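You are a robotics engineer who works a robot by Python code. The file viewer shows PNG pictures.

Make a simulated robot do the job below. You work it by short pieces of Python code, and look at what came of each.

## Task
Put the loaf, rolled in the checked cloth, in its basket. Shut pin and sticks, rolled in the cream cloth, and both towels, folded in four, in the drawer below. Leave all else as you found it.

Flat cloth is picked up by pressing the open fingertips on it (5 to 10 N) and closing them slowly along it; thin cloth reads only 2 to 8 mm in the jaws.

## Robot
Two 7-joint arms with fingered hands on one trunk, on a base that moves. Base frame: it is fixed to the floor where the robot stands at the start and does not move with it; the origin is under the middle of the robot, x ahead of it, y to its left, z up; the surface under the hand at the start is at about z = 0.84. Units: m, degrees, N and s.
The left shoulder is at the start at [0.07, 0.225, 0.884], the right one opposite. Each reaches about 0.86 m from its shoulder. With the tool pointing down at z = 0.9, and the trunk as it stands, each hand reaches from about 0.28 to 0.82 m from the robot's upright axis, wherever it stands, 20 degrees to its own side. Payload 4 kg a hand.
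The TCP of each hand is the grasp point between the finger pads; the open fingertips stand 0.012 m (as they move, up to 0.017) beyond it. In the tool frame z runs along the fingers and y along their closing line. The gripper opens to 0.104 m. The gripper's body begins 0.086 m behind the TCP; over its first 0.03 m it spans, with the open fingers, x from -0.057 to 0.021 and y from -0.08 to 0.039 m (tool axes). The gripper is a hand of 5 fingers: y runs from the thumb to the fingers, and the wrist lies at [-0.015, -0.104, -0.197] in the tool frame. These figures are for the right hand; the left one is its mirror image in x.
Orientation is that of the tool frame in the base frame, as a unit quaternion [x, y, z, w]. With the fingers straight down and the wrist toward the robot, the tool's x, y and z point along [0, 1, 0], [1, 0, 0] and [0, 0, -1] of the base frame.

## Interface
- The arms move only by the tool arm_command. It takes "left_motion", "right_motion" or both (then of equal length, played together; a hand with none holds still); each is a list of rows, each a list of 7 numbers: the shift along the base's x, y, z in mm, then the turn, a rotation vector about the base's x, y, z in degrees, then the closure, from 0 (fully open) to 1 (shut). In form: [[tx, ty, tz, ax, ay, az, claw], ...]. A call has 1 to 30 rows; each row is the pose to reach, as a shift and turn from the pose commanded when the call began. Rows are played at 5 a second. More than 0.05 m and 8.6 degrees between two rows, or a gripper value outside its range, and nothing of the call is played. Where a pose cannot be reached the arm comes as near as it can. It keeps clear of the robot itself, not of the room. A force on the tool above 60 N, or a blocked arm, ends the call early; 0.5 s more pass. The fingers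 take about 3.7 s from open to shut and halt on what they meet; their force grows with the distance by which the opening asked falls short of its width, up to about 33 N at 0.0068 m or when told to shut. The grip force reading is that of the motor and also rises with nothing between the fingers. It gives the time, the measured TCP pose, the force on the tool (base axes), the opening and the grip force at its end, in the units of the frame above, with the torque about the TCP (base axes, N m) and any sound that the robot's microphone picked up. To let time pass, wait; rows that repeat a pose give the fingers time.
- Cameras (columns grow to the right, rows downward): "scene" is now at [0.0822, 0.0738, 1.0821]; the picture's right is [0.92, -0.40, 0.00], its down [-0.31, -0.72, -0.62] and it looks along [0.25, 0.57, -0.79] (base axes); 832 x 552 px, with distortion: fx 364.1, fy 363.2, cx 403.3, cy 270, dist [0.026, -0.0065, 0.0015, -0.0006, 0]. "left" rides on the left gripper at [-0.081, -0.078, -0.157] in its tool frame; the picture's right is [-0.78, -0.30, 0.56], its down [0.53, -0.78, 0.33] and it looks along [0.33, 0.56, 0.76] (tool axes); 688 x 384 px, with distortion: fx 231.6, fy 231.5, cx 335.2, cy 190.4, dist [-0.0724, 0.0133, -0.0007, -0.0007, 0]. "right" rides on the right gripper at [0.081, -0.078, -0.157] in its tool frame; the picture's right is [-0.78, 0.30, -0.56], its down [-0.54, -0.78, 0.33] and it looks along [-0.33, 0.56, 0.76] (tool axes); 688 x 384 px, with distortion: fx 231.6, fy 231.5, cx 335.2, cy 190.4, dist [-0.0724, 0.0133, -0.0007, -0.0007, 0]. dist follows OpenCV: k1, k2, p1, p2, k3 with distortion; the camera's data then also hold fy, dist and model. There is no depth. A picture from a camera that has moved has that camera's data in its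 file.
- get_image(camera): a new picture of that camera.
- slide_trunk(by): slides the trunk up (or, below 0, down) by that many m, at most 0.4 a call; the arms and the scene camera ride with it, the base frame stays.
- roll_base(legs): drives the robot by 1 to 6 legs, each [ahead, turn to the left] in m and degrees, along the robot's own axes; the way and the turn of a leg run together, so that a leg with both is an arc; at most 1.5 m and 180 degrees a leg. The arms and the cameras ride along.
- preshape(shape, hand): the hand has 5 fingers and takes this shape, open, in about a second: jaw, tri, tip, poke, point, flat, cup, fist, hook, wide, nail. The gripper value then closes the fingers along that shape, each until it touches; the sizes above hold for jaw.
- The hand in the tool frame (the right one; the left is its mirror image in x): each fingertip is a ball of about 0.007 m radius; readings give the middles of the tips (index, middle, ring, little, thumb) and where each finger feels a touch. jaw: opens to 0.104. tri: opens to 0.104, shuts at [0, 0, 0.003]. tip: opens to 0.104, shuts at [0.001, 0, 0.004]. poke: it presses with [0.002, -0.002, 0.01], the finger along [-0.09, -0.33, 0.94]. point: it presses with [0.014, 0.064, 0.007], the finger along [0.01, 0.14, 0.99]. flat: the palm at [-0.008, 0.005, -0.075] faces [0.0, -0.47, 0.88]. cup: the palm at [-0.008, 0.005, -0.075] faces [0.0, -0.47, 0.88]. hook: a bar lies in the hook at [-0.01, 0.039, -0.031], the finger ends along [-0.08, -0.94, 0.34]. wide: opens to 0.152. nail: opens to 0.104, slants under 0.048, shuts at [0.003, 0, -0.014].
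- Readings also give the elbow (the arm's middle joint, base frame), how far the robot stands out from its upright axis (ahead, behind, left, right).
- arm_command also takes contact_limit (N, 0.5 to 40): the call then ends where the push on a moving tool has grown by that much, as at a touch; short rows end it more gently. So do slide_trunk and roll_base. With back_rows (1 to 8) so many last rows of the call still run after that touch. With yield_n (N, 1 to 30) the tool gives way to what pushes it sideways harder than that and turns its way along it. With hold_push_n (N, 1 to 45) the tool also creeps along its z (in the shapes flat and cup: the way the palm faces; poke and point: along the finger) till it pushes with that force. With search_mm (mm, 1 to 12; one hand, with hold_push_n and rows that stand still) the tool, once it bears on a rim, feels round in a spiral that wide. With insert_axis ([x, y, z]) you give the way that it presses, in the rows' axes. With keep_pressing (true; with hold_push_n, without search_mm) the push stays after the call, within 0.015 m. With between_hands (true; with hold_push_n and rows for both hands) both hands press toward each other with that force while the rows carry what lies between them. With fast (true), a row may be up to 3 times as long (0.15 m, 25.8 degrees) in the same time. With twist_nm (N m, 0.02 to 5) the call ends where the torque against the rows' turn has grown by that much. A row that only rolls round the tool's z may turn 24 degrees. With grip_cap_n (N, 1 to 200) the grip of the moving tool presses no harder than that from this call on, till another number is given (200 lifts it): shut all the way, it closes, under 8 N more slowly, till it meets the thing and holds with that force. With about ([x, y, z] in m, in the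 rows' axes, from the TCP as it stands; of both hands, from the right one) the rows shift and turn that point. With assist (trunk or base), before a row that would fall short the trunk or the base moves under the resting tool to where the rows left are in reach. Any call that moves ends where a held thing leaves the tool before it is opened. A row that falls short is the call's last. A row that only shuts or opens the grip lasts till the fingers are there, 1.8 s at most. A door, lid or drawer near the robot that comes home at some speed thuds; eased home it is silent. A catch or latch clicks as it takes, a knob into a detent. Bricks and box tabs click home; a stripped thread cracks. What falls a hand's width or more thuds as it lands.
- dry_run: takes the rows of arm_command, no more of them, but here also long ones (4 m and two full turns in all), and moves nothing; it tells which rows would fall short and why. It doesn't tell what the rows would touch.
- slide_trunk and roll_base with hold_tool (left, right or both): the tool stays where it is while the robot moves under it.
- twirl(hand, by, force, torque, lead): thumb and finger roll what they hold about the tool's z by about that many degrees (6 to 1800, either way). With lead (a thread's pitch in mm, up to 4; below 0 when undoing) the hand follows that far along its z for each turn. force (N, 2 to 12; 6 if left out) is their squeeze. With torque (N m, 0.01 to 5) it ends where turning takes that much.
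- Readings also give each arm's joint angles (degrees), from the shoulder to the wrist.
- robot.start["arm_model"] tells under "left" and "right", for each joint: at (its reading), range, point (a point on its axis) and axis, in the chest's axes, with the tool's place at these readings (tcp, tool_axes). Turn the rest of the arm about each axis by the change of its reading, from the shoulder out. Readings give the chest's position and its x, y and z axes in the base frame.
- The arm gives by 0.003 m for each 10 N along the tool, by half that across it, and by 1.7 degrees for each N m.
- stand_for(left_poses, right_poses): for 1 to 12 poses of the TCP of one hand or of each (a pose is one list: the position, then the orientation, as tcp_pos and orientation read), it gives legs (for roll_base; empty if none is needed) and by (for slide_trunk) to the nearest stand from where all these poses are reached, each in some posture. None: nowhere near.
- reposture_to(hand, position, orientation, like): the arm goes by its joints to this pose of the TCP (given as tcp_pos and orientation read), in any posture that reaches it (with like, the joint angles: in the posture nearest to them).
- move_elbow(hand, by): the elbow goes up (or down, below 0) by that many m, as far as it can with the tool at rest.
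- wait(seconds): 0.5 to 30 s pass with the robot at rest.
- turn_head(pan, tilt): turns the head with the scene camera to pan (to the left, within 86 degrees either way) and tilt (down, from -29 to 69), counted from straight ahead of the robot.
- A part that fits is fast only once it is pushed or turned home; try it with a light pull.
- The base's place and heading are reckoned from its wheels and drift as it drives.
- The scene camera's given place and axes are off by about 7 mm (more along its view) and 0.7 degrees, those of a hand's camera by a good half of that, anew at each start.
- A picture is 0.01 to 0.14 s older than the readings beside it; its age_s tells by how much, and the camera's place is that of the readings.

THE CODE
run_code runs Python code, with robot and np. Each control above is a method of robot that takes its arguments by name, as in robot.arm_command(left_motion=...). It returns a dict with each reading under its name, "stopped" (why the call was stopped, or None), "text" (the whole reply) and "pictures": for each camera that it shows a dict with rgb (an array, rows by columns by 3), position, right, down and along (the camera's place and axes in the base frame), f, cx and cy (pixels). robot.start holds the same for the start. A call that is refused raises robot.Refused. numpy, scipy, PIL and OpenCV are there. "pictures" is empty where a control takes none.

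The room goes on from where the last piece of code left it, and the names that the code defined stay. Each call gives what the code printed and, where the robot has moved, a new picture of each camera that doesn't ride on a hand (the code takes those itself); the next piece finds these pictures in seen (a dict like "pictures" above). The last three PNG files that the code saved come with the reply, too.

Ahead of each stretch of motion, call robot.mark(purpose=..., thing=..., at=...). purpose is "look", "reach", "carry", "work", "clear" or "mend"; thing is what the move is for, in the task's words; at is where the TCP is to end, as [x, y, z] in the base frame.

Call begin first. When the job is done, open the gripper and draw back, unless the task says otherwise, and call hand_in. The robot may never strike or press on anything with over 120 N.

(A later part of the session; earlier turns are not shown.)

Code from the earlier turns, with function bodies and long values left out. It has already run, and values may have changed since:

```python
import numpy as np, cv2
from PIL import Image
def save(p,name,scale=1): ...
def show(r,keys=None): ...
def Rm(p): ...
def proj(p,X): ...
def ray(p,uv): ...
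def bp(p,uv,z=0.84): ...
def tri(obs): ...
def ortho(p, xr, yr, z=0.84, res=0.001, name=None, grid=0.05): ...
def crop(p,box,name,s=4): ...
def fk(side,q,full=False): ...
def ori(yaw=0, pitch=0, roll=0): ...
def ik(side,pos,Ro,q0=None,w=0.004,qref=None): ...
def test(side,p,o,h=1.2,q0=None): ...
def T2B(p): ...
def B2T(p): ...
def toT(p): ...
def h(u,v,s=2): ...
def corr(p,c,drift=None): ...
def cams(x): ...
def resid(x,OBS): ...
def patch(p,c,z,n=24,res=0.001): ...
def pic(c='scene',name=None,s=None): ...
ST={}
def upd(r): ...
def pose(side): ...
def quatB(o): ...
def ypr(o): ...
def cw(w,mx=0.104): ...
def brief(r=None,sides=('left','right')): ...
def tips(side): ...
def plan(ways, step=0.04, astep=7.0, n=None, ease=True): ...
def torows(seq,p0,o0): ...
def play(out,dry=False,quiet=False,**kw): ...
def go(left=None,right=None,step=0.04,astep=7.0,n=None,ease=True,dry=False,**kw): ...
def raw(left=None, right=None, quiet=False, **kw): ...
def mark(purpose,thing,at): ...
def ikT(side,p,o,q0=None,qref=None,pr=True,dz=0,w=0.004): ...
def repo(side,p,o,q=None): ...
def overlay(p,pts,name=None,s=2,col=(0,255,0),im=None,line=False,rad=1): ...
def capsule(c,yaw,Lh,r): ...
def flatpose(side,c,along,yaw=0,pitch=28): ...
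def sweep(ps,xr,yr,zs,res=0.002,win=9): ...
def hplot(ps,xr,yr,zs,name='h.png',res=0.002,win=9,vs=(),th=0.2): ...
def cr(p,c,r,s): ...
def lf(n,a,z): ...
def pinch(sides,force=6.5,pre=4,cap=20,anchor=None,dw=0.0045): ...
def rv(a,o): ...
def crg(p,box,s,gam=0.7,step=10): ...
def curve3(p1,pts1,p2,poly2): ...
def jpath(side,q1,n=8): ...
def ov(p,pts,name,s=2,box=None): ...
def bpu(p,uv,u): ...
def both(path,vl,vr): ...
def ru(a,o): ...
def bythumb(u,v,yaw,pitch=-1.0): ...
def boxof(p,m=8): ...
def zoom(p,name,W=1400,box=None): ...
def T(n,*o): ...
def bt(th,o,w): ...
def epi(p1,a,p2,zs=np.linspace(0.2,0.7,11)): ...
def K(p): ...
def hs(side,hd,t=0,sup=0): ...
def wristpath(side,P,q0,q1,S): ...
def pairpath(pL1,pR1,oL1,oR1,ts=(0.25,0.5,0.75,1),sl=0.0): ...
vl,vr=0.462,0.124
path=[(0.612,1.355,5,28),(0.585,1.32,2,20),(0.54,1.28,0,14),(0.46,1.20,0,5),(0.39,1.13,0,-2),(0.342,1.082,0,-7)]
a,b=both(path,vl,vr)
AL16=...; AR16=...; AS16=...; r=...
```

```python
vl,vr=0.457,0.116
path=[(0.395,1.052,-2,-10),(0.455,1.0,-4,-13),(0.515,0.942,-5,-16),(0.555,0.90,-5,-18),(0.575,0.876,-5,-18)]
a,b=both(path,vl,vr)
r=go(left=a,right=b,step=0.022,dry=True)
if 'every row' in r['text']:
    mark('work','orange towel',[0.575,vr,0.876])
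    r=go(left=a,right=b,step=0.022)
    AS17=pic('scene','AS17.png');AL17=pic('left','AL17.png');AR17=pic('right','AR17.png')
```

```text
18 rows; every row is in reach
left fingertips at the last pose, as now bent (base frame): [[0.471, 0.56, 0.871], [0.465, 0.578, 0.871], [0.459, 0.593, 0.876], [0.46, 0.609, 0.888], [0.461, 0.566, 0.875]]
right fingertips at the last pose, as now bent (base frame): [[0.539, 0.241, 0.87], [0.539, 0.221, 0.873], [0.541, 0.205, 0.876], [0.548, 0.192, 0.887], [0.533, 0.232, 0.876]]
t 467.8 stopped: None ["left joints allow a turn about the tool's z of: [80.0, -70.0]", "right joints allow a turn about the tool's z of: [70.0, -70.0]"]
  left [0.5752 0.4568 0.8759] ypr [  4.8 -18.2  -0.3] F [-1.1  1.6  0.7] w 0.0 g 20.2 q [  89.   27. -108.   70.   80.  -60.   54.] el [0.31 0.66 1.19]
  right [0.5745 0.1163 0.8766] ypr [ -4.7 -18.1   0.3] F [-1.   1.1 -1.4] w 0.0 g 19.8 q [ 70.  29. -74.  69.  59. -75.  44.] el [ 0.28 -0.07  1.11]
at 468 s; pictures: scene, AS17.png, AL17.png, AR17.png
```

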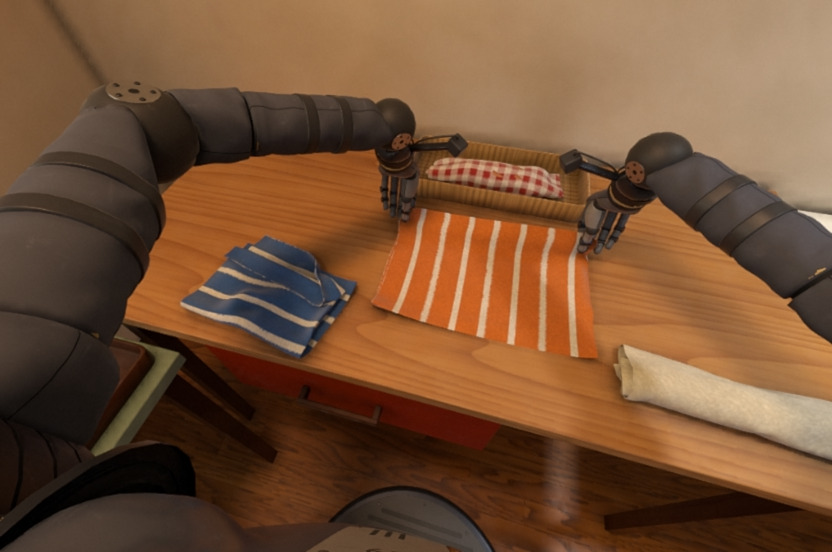

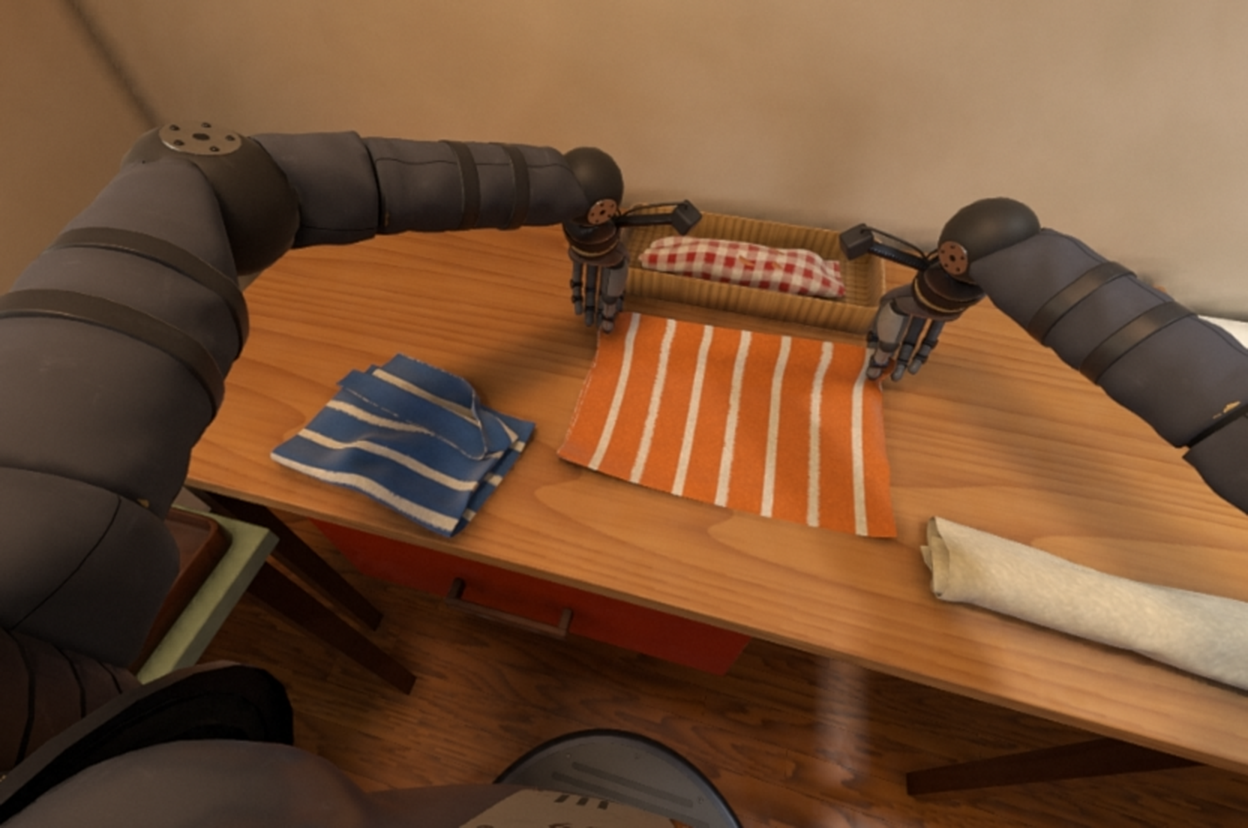

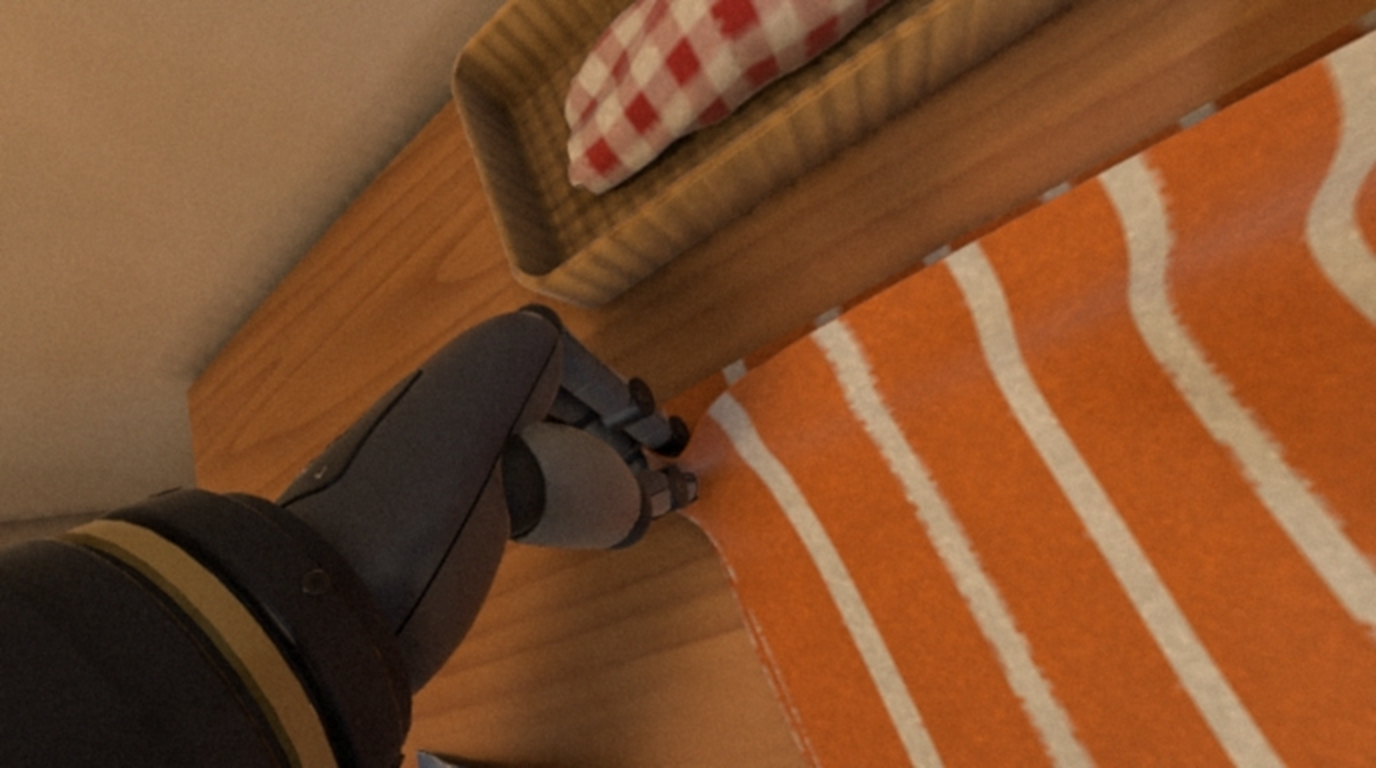

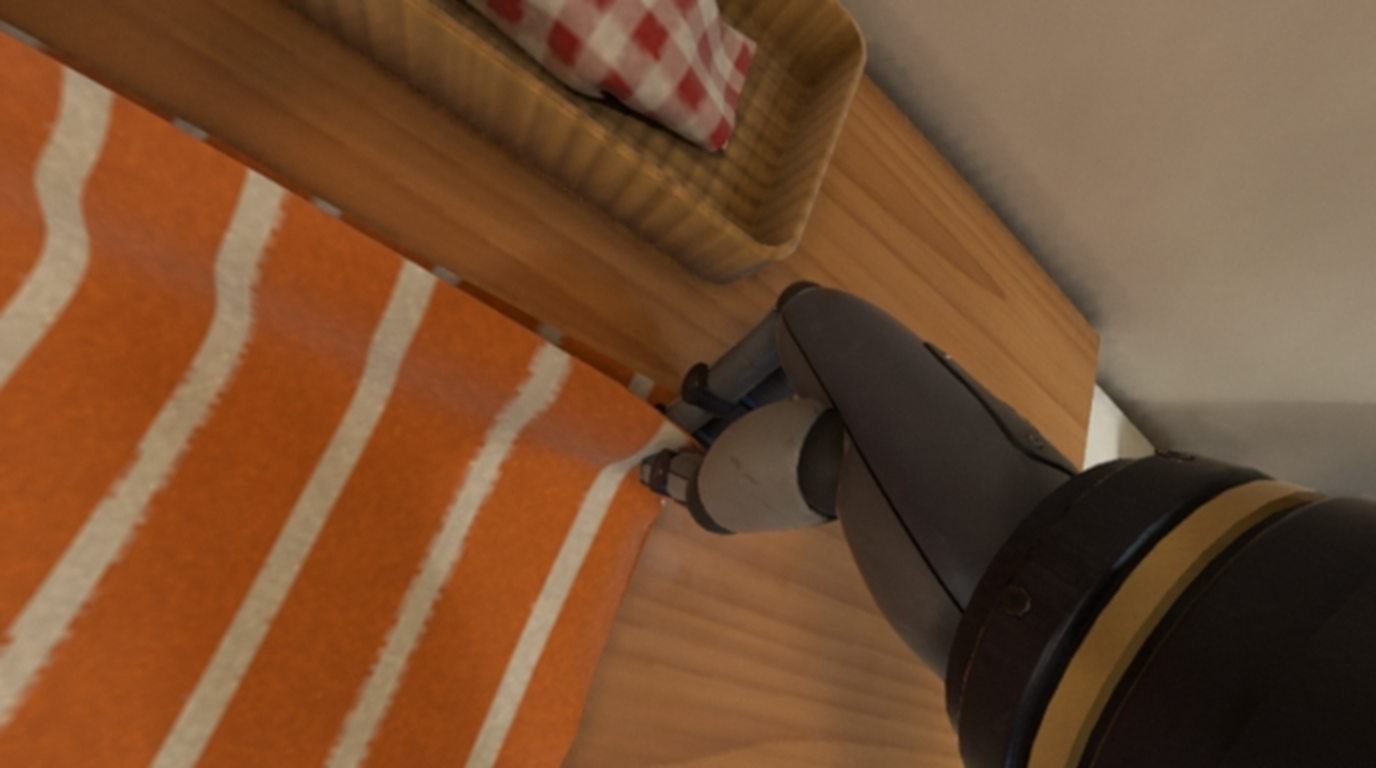

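```python
mark('clear','orange towel',[0.60,0.12,0.93])
WL=[(np.array([0.581,vl,0.875]),ori(5,-18),cw(0.014)),(np.array([0.591,vl,0.877]),ori(5,-18),cw(0.027)),(np.array([0.604,vl,0.888]),ori(4,-17),cw(0.03)),(np.array([0.60,vl+0.005,0.925]),ori(-5,-12),cw(0.04)),(np.array([0.54,vl+0.0,0.96]),ori(-35,-3),cw(0.06))]
WR=[(np.array([0.581,vr,0.875]),ori(-5,-18),cw(0.014)),(np.array([0.591,vr,0.877]),ori(-5,-18),cw(0.027)),(np.array([0.604,vr,0.888]),ori(-4,-17),cw(0.03)),(np.array([0.602,vr-0.005,0.925]),ori(5,-12),cw(0.04)),(np.array([0.575,vr+0.01,0.96]),ori(35,-3),cw(0.06))]
r=go(left=WL,right=WR,step=0.02,dry=True)
if 'every row' in r['text']:
    r=go(left=WL,right=WR,step=0.02)
    AS18=pic('scene','AS18.png');AL18=pic('left','AL18.png');AR18=pic('right','AR18.png')
```

```text
13 rows; every row is in reach
left fingertips at the last pose, as now bent (base frame): [[0.433, 0.551, 0.955], [0.44, 0.569, 0.955], [0.444, 0.585, 0.961], [0.452, 0.598, 0.974], [0.428, 0.562, 0.958]]
right fingertips at the last pose, as now bent (base frame): [[0.533, 0.252, 0.955], [0.545, 0.235, 0.957], [0.556, 0.224, 0.96], [0.568, 0.216, 0.972], [0.534, 0.241, 0.958]]
t 471.3 stopped: None ["left joints allow a turn about the tool's z of: [110.0, -170.0]", "right joints allow a turn about the tool's z of: [150.0, -70.0]"]
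  left [0.539  0.4565 0.961 ] ypr [-35.   -2.8   0.1] F [ 0.6  0.7 -0.3] w 0.0588 g 0.0 q [  94.   44. -103.   93.   82.  -47.   19.] el [0.25 0.74 1.22]
  right [0.5752 0.1257 0.9601] ypr [34.8 -3.1 -0.4] F [ 0.1  0.6 -1. ] w 0.0583 g 0.2 q [ 73.  38. -69.  82.  72. -64.   4.] el [ 0.25 -0.12  1.13]
at 471 s; pictures: scene, AS18.png, AL18.png, AR18.png
```

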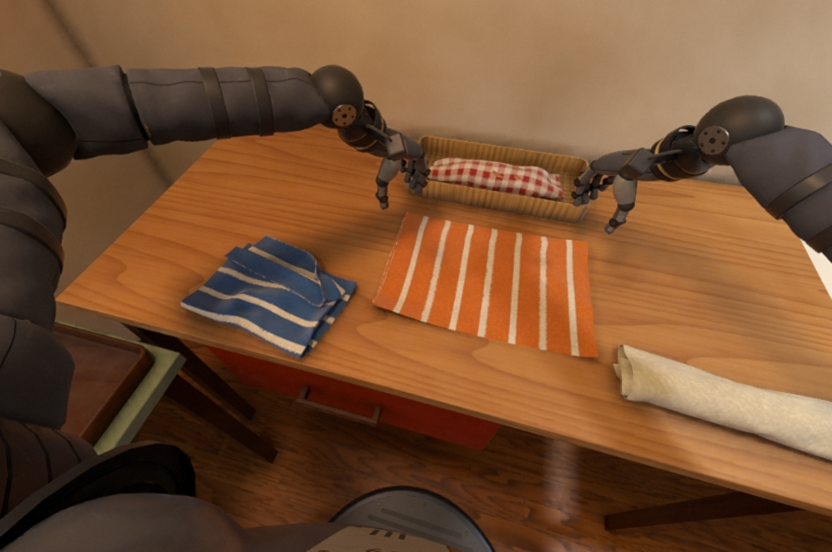

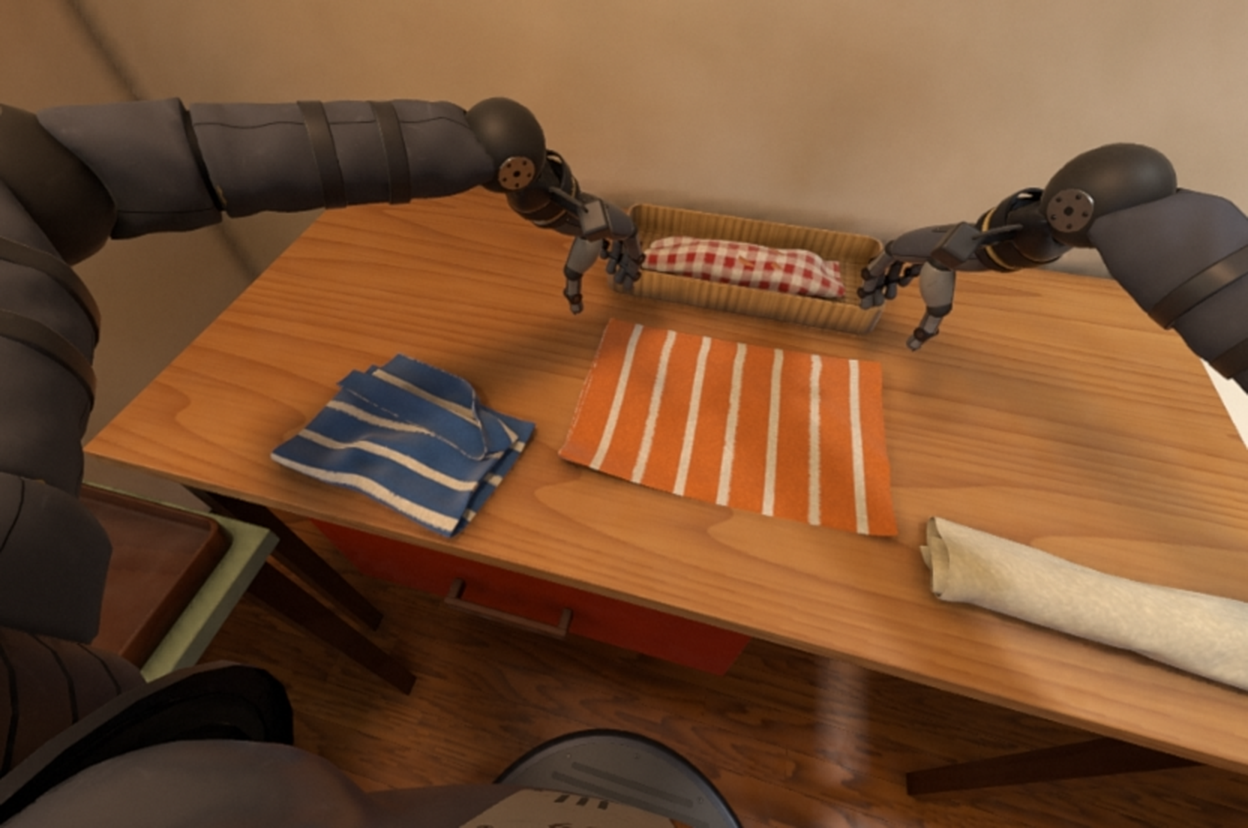

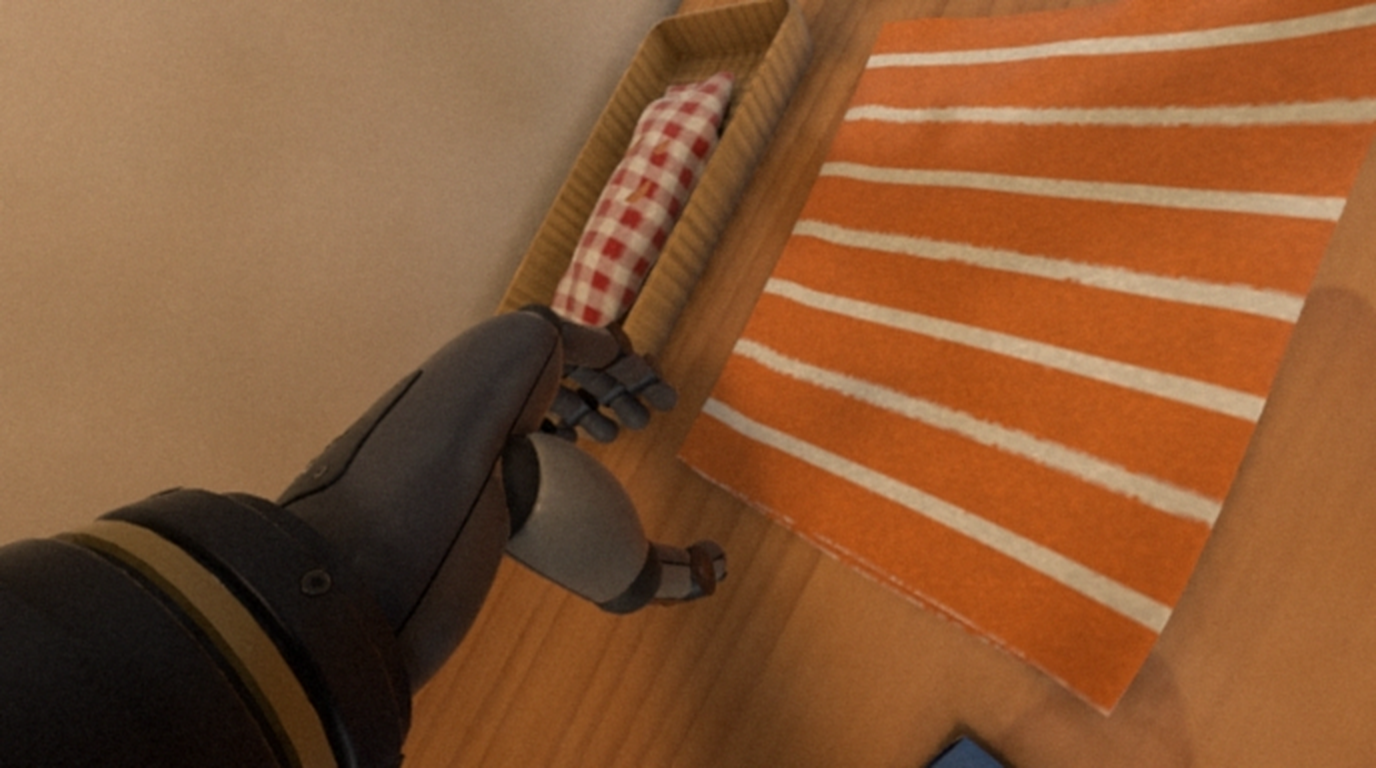

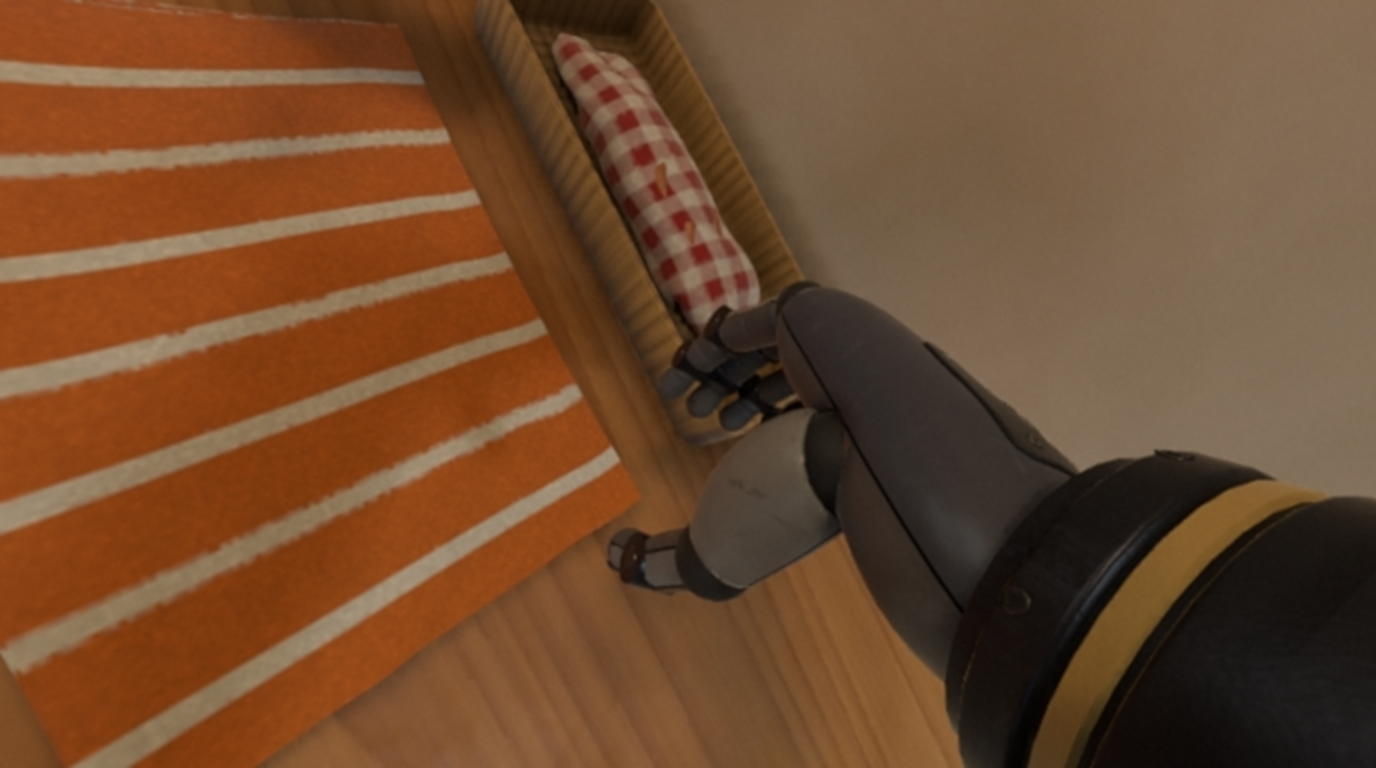

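```python
a=T('far left',(AL18,h(680,457)),(AR18,h(399,24)));b=T('far right',(AL18,h(888,22)),(AR18,h(640,498)))
c=T('near left',(AL18,h(1108,715)),(AS18,h(558,455,1.5)))
print(bp(AS18,[h(558,455,1.5),h(895,536,1.5),h(722,505,1.5)],0.85))
T('mid far',(AL18,h(794,228)),(AR18,h(511,260)));T('mid near',(AL18,h(1301,307)),(AS18,h(722,505,1.5)))
ortho(AS18,(0.22,0.70),(0.0,0.85),0.847,0.0007,'a.png');
```

```text
far left [0.6135 0.4676 0.8463] [0.0007 0.0007]
far right [0.6183 0.0961 0.847 ] [0.0003 0.0003]
near left [0.3669 0.4665 0.857 ] [0.0002 0.0002]
[[0.371  0.4681 0.85  ]
 [0.3654 0.0923 0.85  ]
 [0.3547 0.273  0.85  ]]
mid far [0.616  0.2788 0.8405] [0.0007 0.0007]
mid near [0.3602 0.2719 0.8404] [0.0002 0.0002]
at 471 s; pictures: a.png
```

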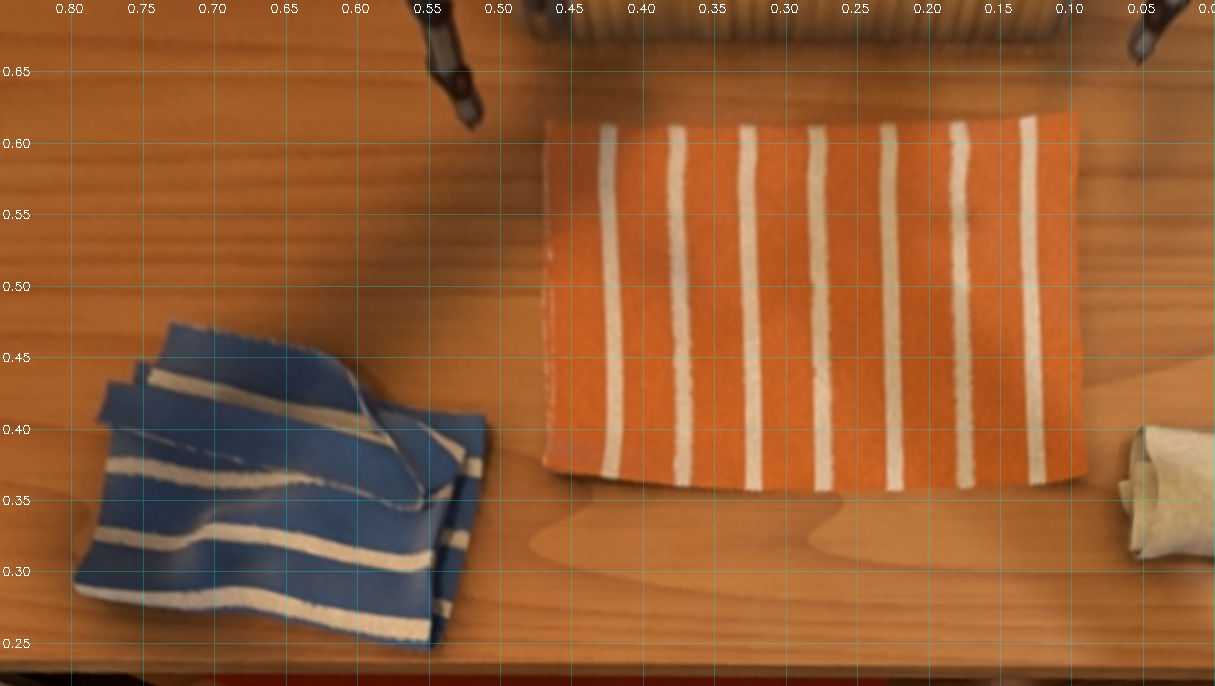

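```python
vm=0.281;w_=cw(0.066)
oLp=ori(-90,0.7);oRp=ori(90,0.7)
WL=[(np.array([0.44,0.37,0.94]),ori(-70,0),w_),(np.array([0.387,0.295,0.895]),oLp,w_),(np.array([0.383,vm,0.868]),oLp,w_),(np.array([0.383,vm,0.856]),oLp,w_)]
WR=[(np.array([0.535,0.20,0.94]),ori(70,0),w_),(np.array([0.505,0.268,0.895]),oRp,w_),(np.array([0.502,vm,0.868]),oRp,w_),(np.array([0.502,vm,0.856]),oRp,w_)]
r=go(left=WL,right=WR,step=0.03,dry=True)
if 'every row' in r['text']:
    mark('reach','orange towel',[0.502,vm,0.854])
    r=go(left=WL,right=WR,step=0.03)
    print(np.round(tips('left'),4),np.round(tips('right'),4))
    AL19=pic('left','AL19.png');AR19=pic('right','AR19.png')
```

```text
13 rows; every row is in reach
left fingertips at the last pose, as now bent (base frame): [[0.318, 0.318, 0.852], [0.335, 0.321, 0.852], [0.352, 0.324, 0.856], [0.367, 0.326, 0.868], [0.309, 0.392, 0.852]]
right fingertips at the last pose, as now bent (base frame): [[0.419, 0.415, 0.852], [0.435, 0.418, 0.852], [0.452, 0.423, 0.856], [0.466, 0.427, 0.868], [0.44, 0.342, 0.852]]
t 474.2 stopped: None ["left joints allow a turn about the tool's z of: [90.0, -170.0]", "right joints allow a turn about the tool's z of: [100.0, -50.0]"]
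  left [0.384  0.2812 0.8551] ypr [-90.    0.7   0. ] F [-0.5  1.5  1.4] w 0.0643 g 0.0 q [  79.   29. -103.   99.   94.  -39.  -26.] el [0.29 0.67 1.14]
  right [0.5017 0.2808 0.8554] ypr [89.8  0.6  0.4] F [-0.4 -1.1  0.5] w 0.0648 g 0.0 q [ 63.  21. -70.  69.  93. -65. -54.] el [ 0.28 -0.02  1.06]
[[0.3777 0.2416 0.8518]
 [0.3948 0.2415 0.8518]
 [0.4123 0.2416 0.8552]
 [0.4271 0.2396 0.8675]
 [0.384  0.322  0.8518]] [[0.4961 0.3213 0.852 ]
 [0.5128 0.3207 0.8514]
 [0.53   0.3217 0.8556]
 [0.5441 0.3213 0.8678]
 [0.5018 0.2396 0.8516]]
at 474 s; pictures: scene, AL19.png, AR19.png
```

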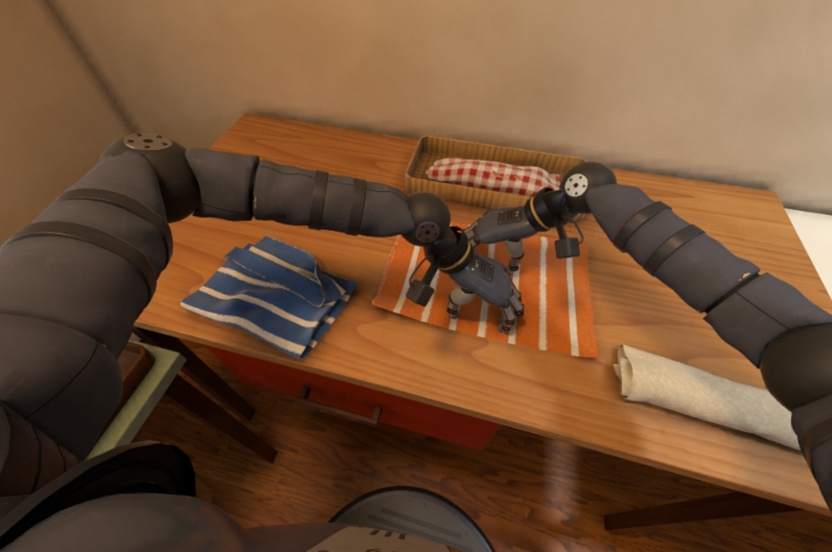

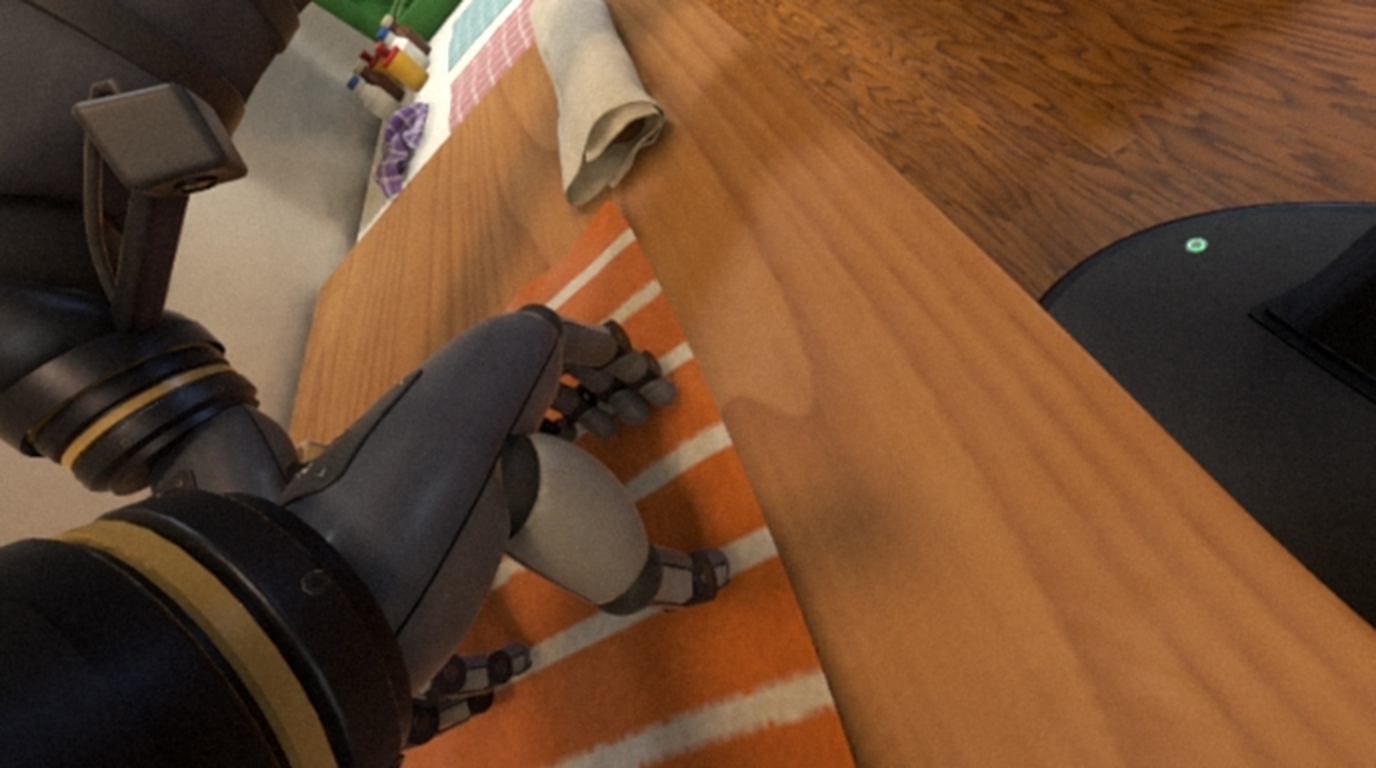

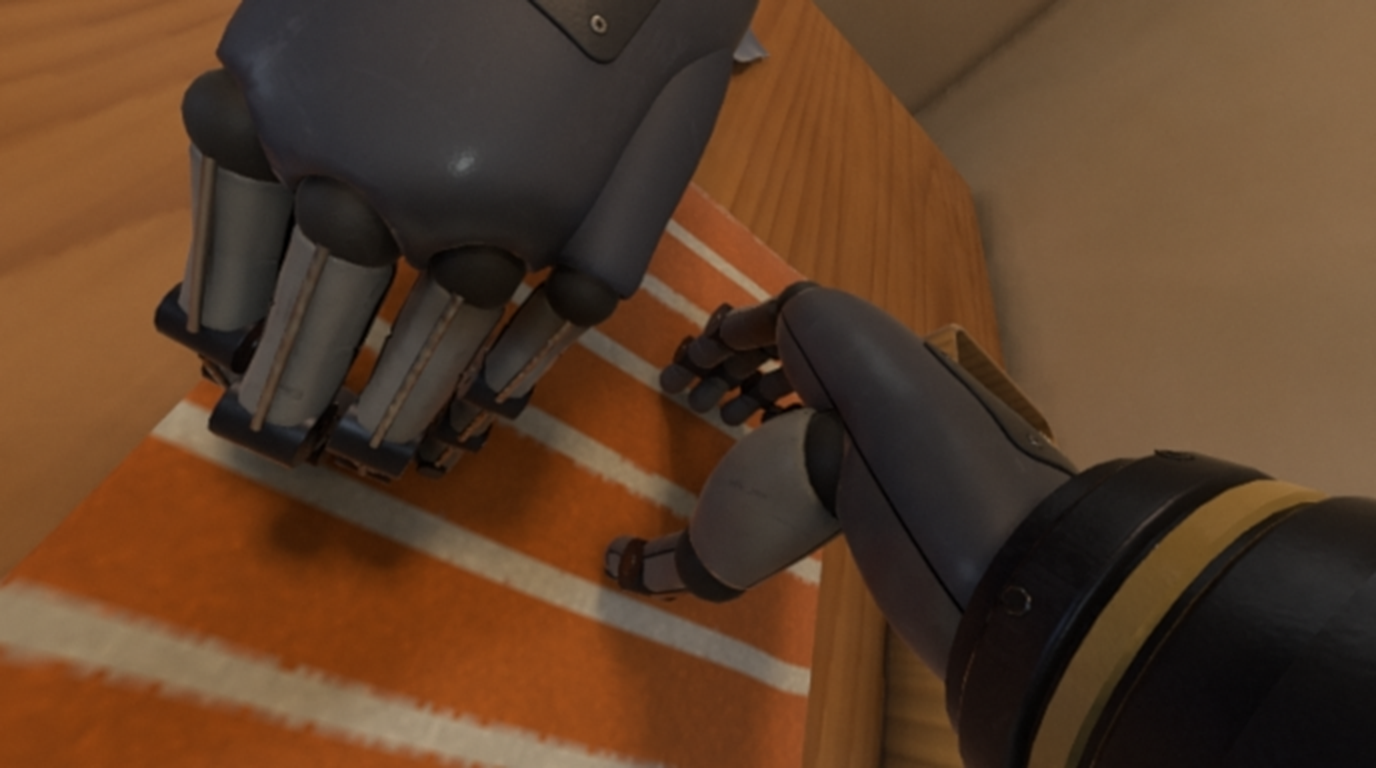

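```python
mark('work','orange towel',[0.502,vm,0.853])
r=pinch(('left','right'),force=7,cap=20,pre=4)
AL20=pic('left','AL20.png');AR20=pic('right','AR20.png');AS20=pic('scene')
Image.fromarray(crg(AS20,(350,190,630,380),4)).save('a.png')
```

```text
t 482.9 stopped: None ['left_mean force: [0.4, 0.49, 6.24]', 'right_mean force: [-0.98, 0.07, 6.44]', "left joints allow a turn about the tool's z of: [90.0, -180.0]", "right joints allow a turn about the tool's z of: [100.0, -50.0]"]
  left [0.3837 0.2799 0.8524] ypr [-89.9   1.1   0.3] F [0.5 0.5 8.1] w 0.0151 g 19.8 q [  78.   29. -102.   98.   93.  -38.  -27.] el [0.29 0.67 1.14]
  right [0.5008 0.2822 0.8516] ypr [89.9  1.   0.1] F [-0.9  0.7  8.2] w 0.0125 g 19.5 q [ 62.  20. -70.  68.  93. -64. -54.] el [ 0.28 -0.02  1.06]
at 483 s; pictures: scene, AL20.png, AR20.png, a.png
```

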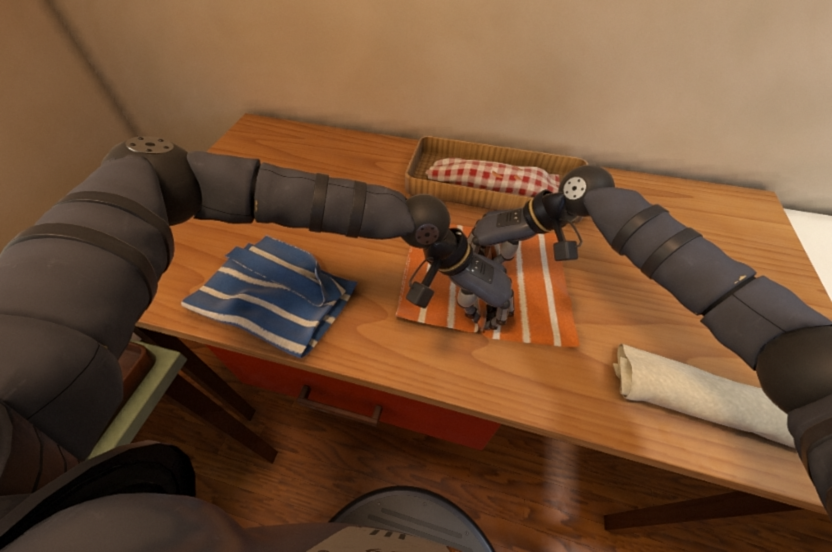

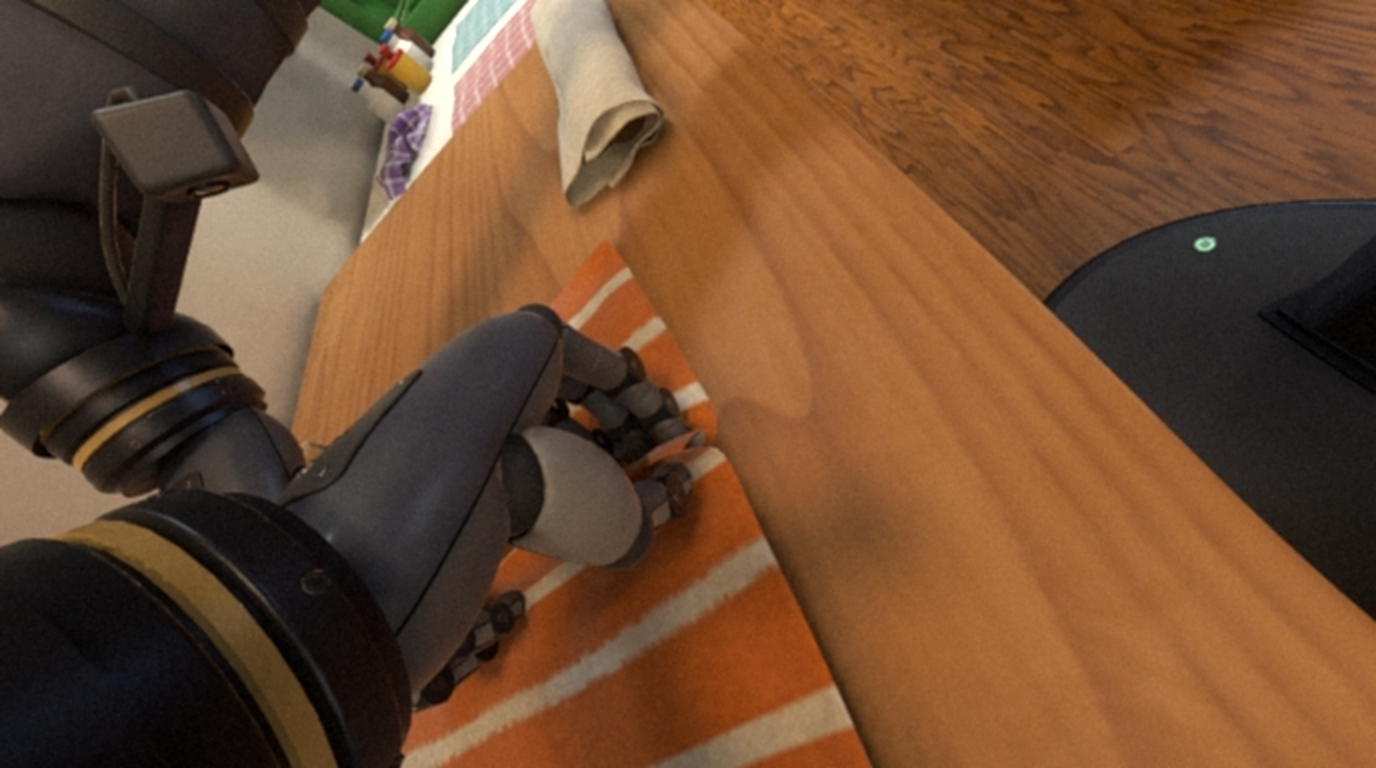

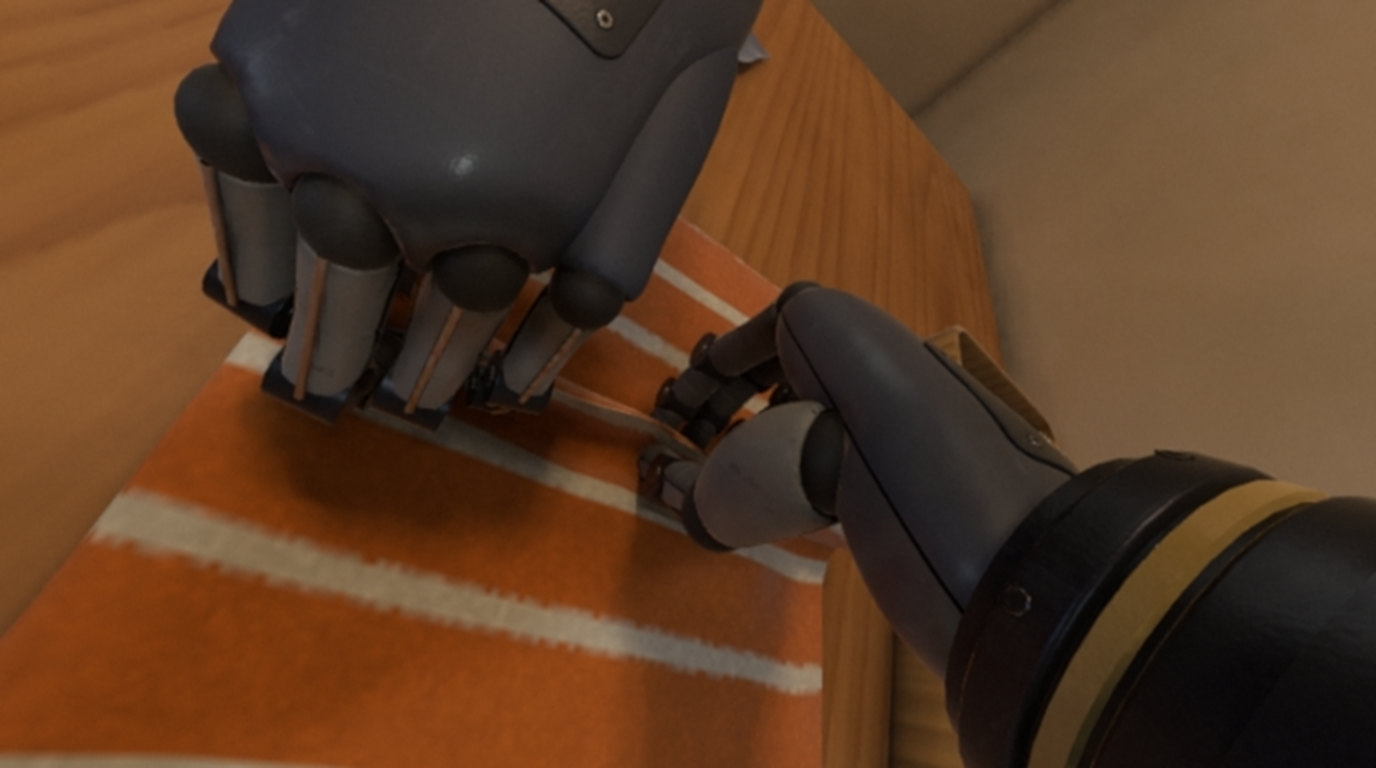

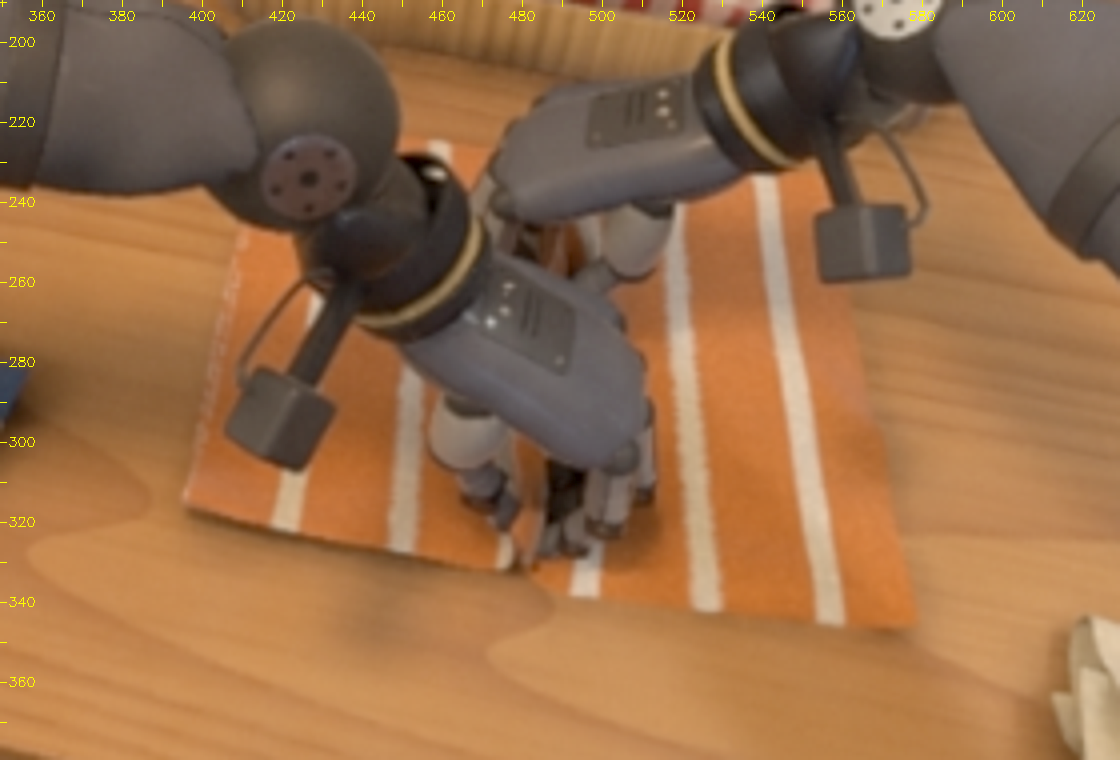

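```python
pL,oL=pose('left');pR,oR=pose('right')
mark('work','orange towel',pR+[0,0,0.2])
r=go(left=[(pL+[0,0,0.05],oL,1),(pL+[0,0,0.2],oL,1)],right=[(pR+[0,0,0.05],oR,1),(pR+[0,0,0.2],oR,1)],step=0.018)
AL21=pic('left','AL21.png');AR21=pic('right','AR21.png');AS21=pic('scene')
Image.fromarray(crg(AS21,(350,120,630,380),3)).save('a.png')
```

```text
t 486.5 stopped: None ["left joints allow a turn about the tool's z of: [90.0, -200.0]", "right joints allow a turn about the tool's z of: [100.0, -60.0]"]
  left [0.384  0.2813 1.0479] ypr [-89.9   0.7   0. ] F [ 2.1  1.7 -0.5] w 0.0115 g 20.3 q [ 97.  32. -91. 105. 109. -55. -20.] el [0.29 0.68 1.23]
  right [0.5018 0.2809 1.0466] ypr [89.9  0.6  0.4] F [-1.4  0.3 -0.8] w 0.0084 g 19.7 q [ 79.  22. -64.  75.  99. -80. -40.] el [ 0.3  -0.03  1.15]
at 488 s; pictures: scene, AL21.png, AR21.png, a.png
```

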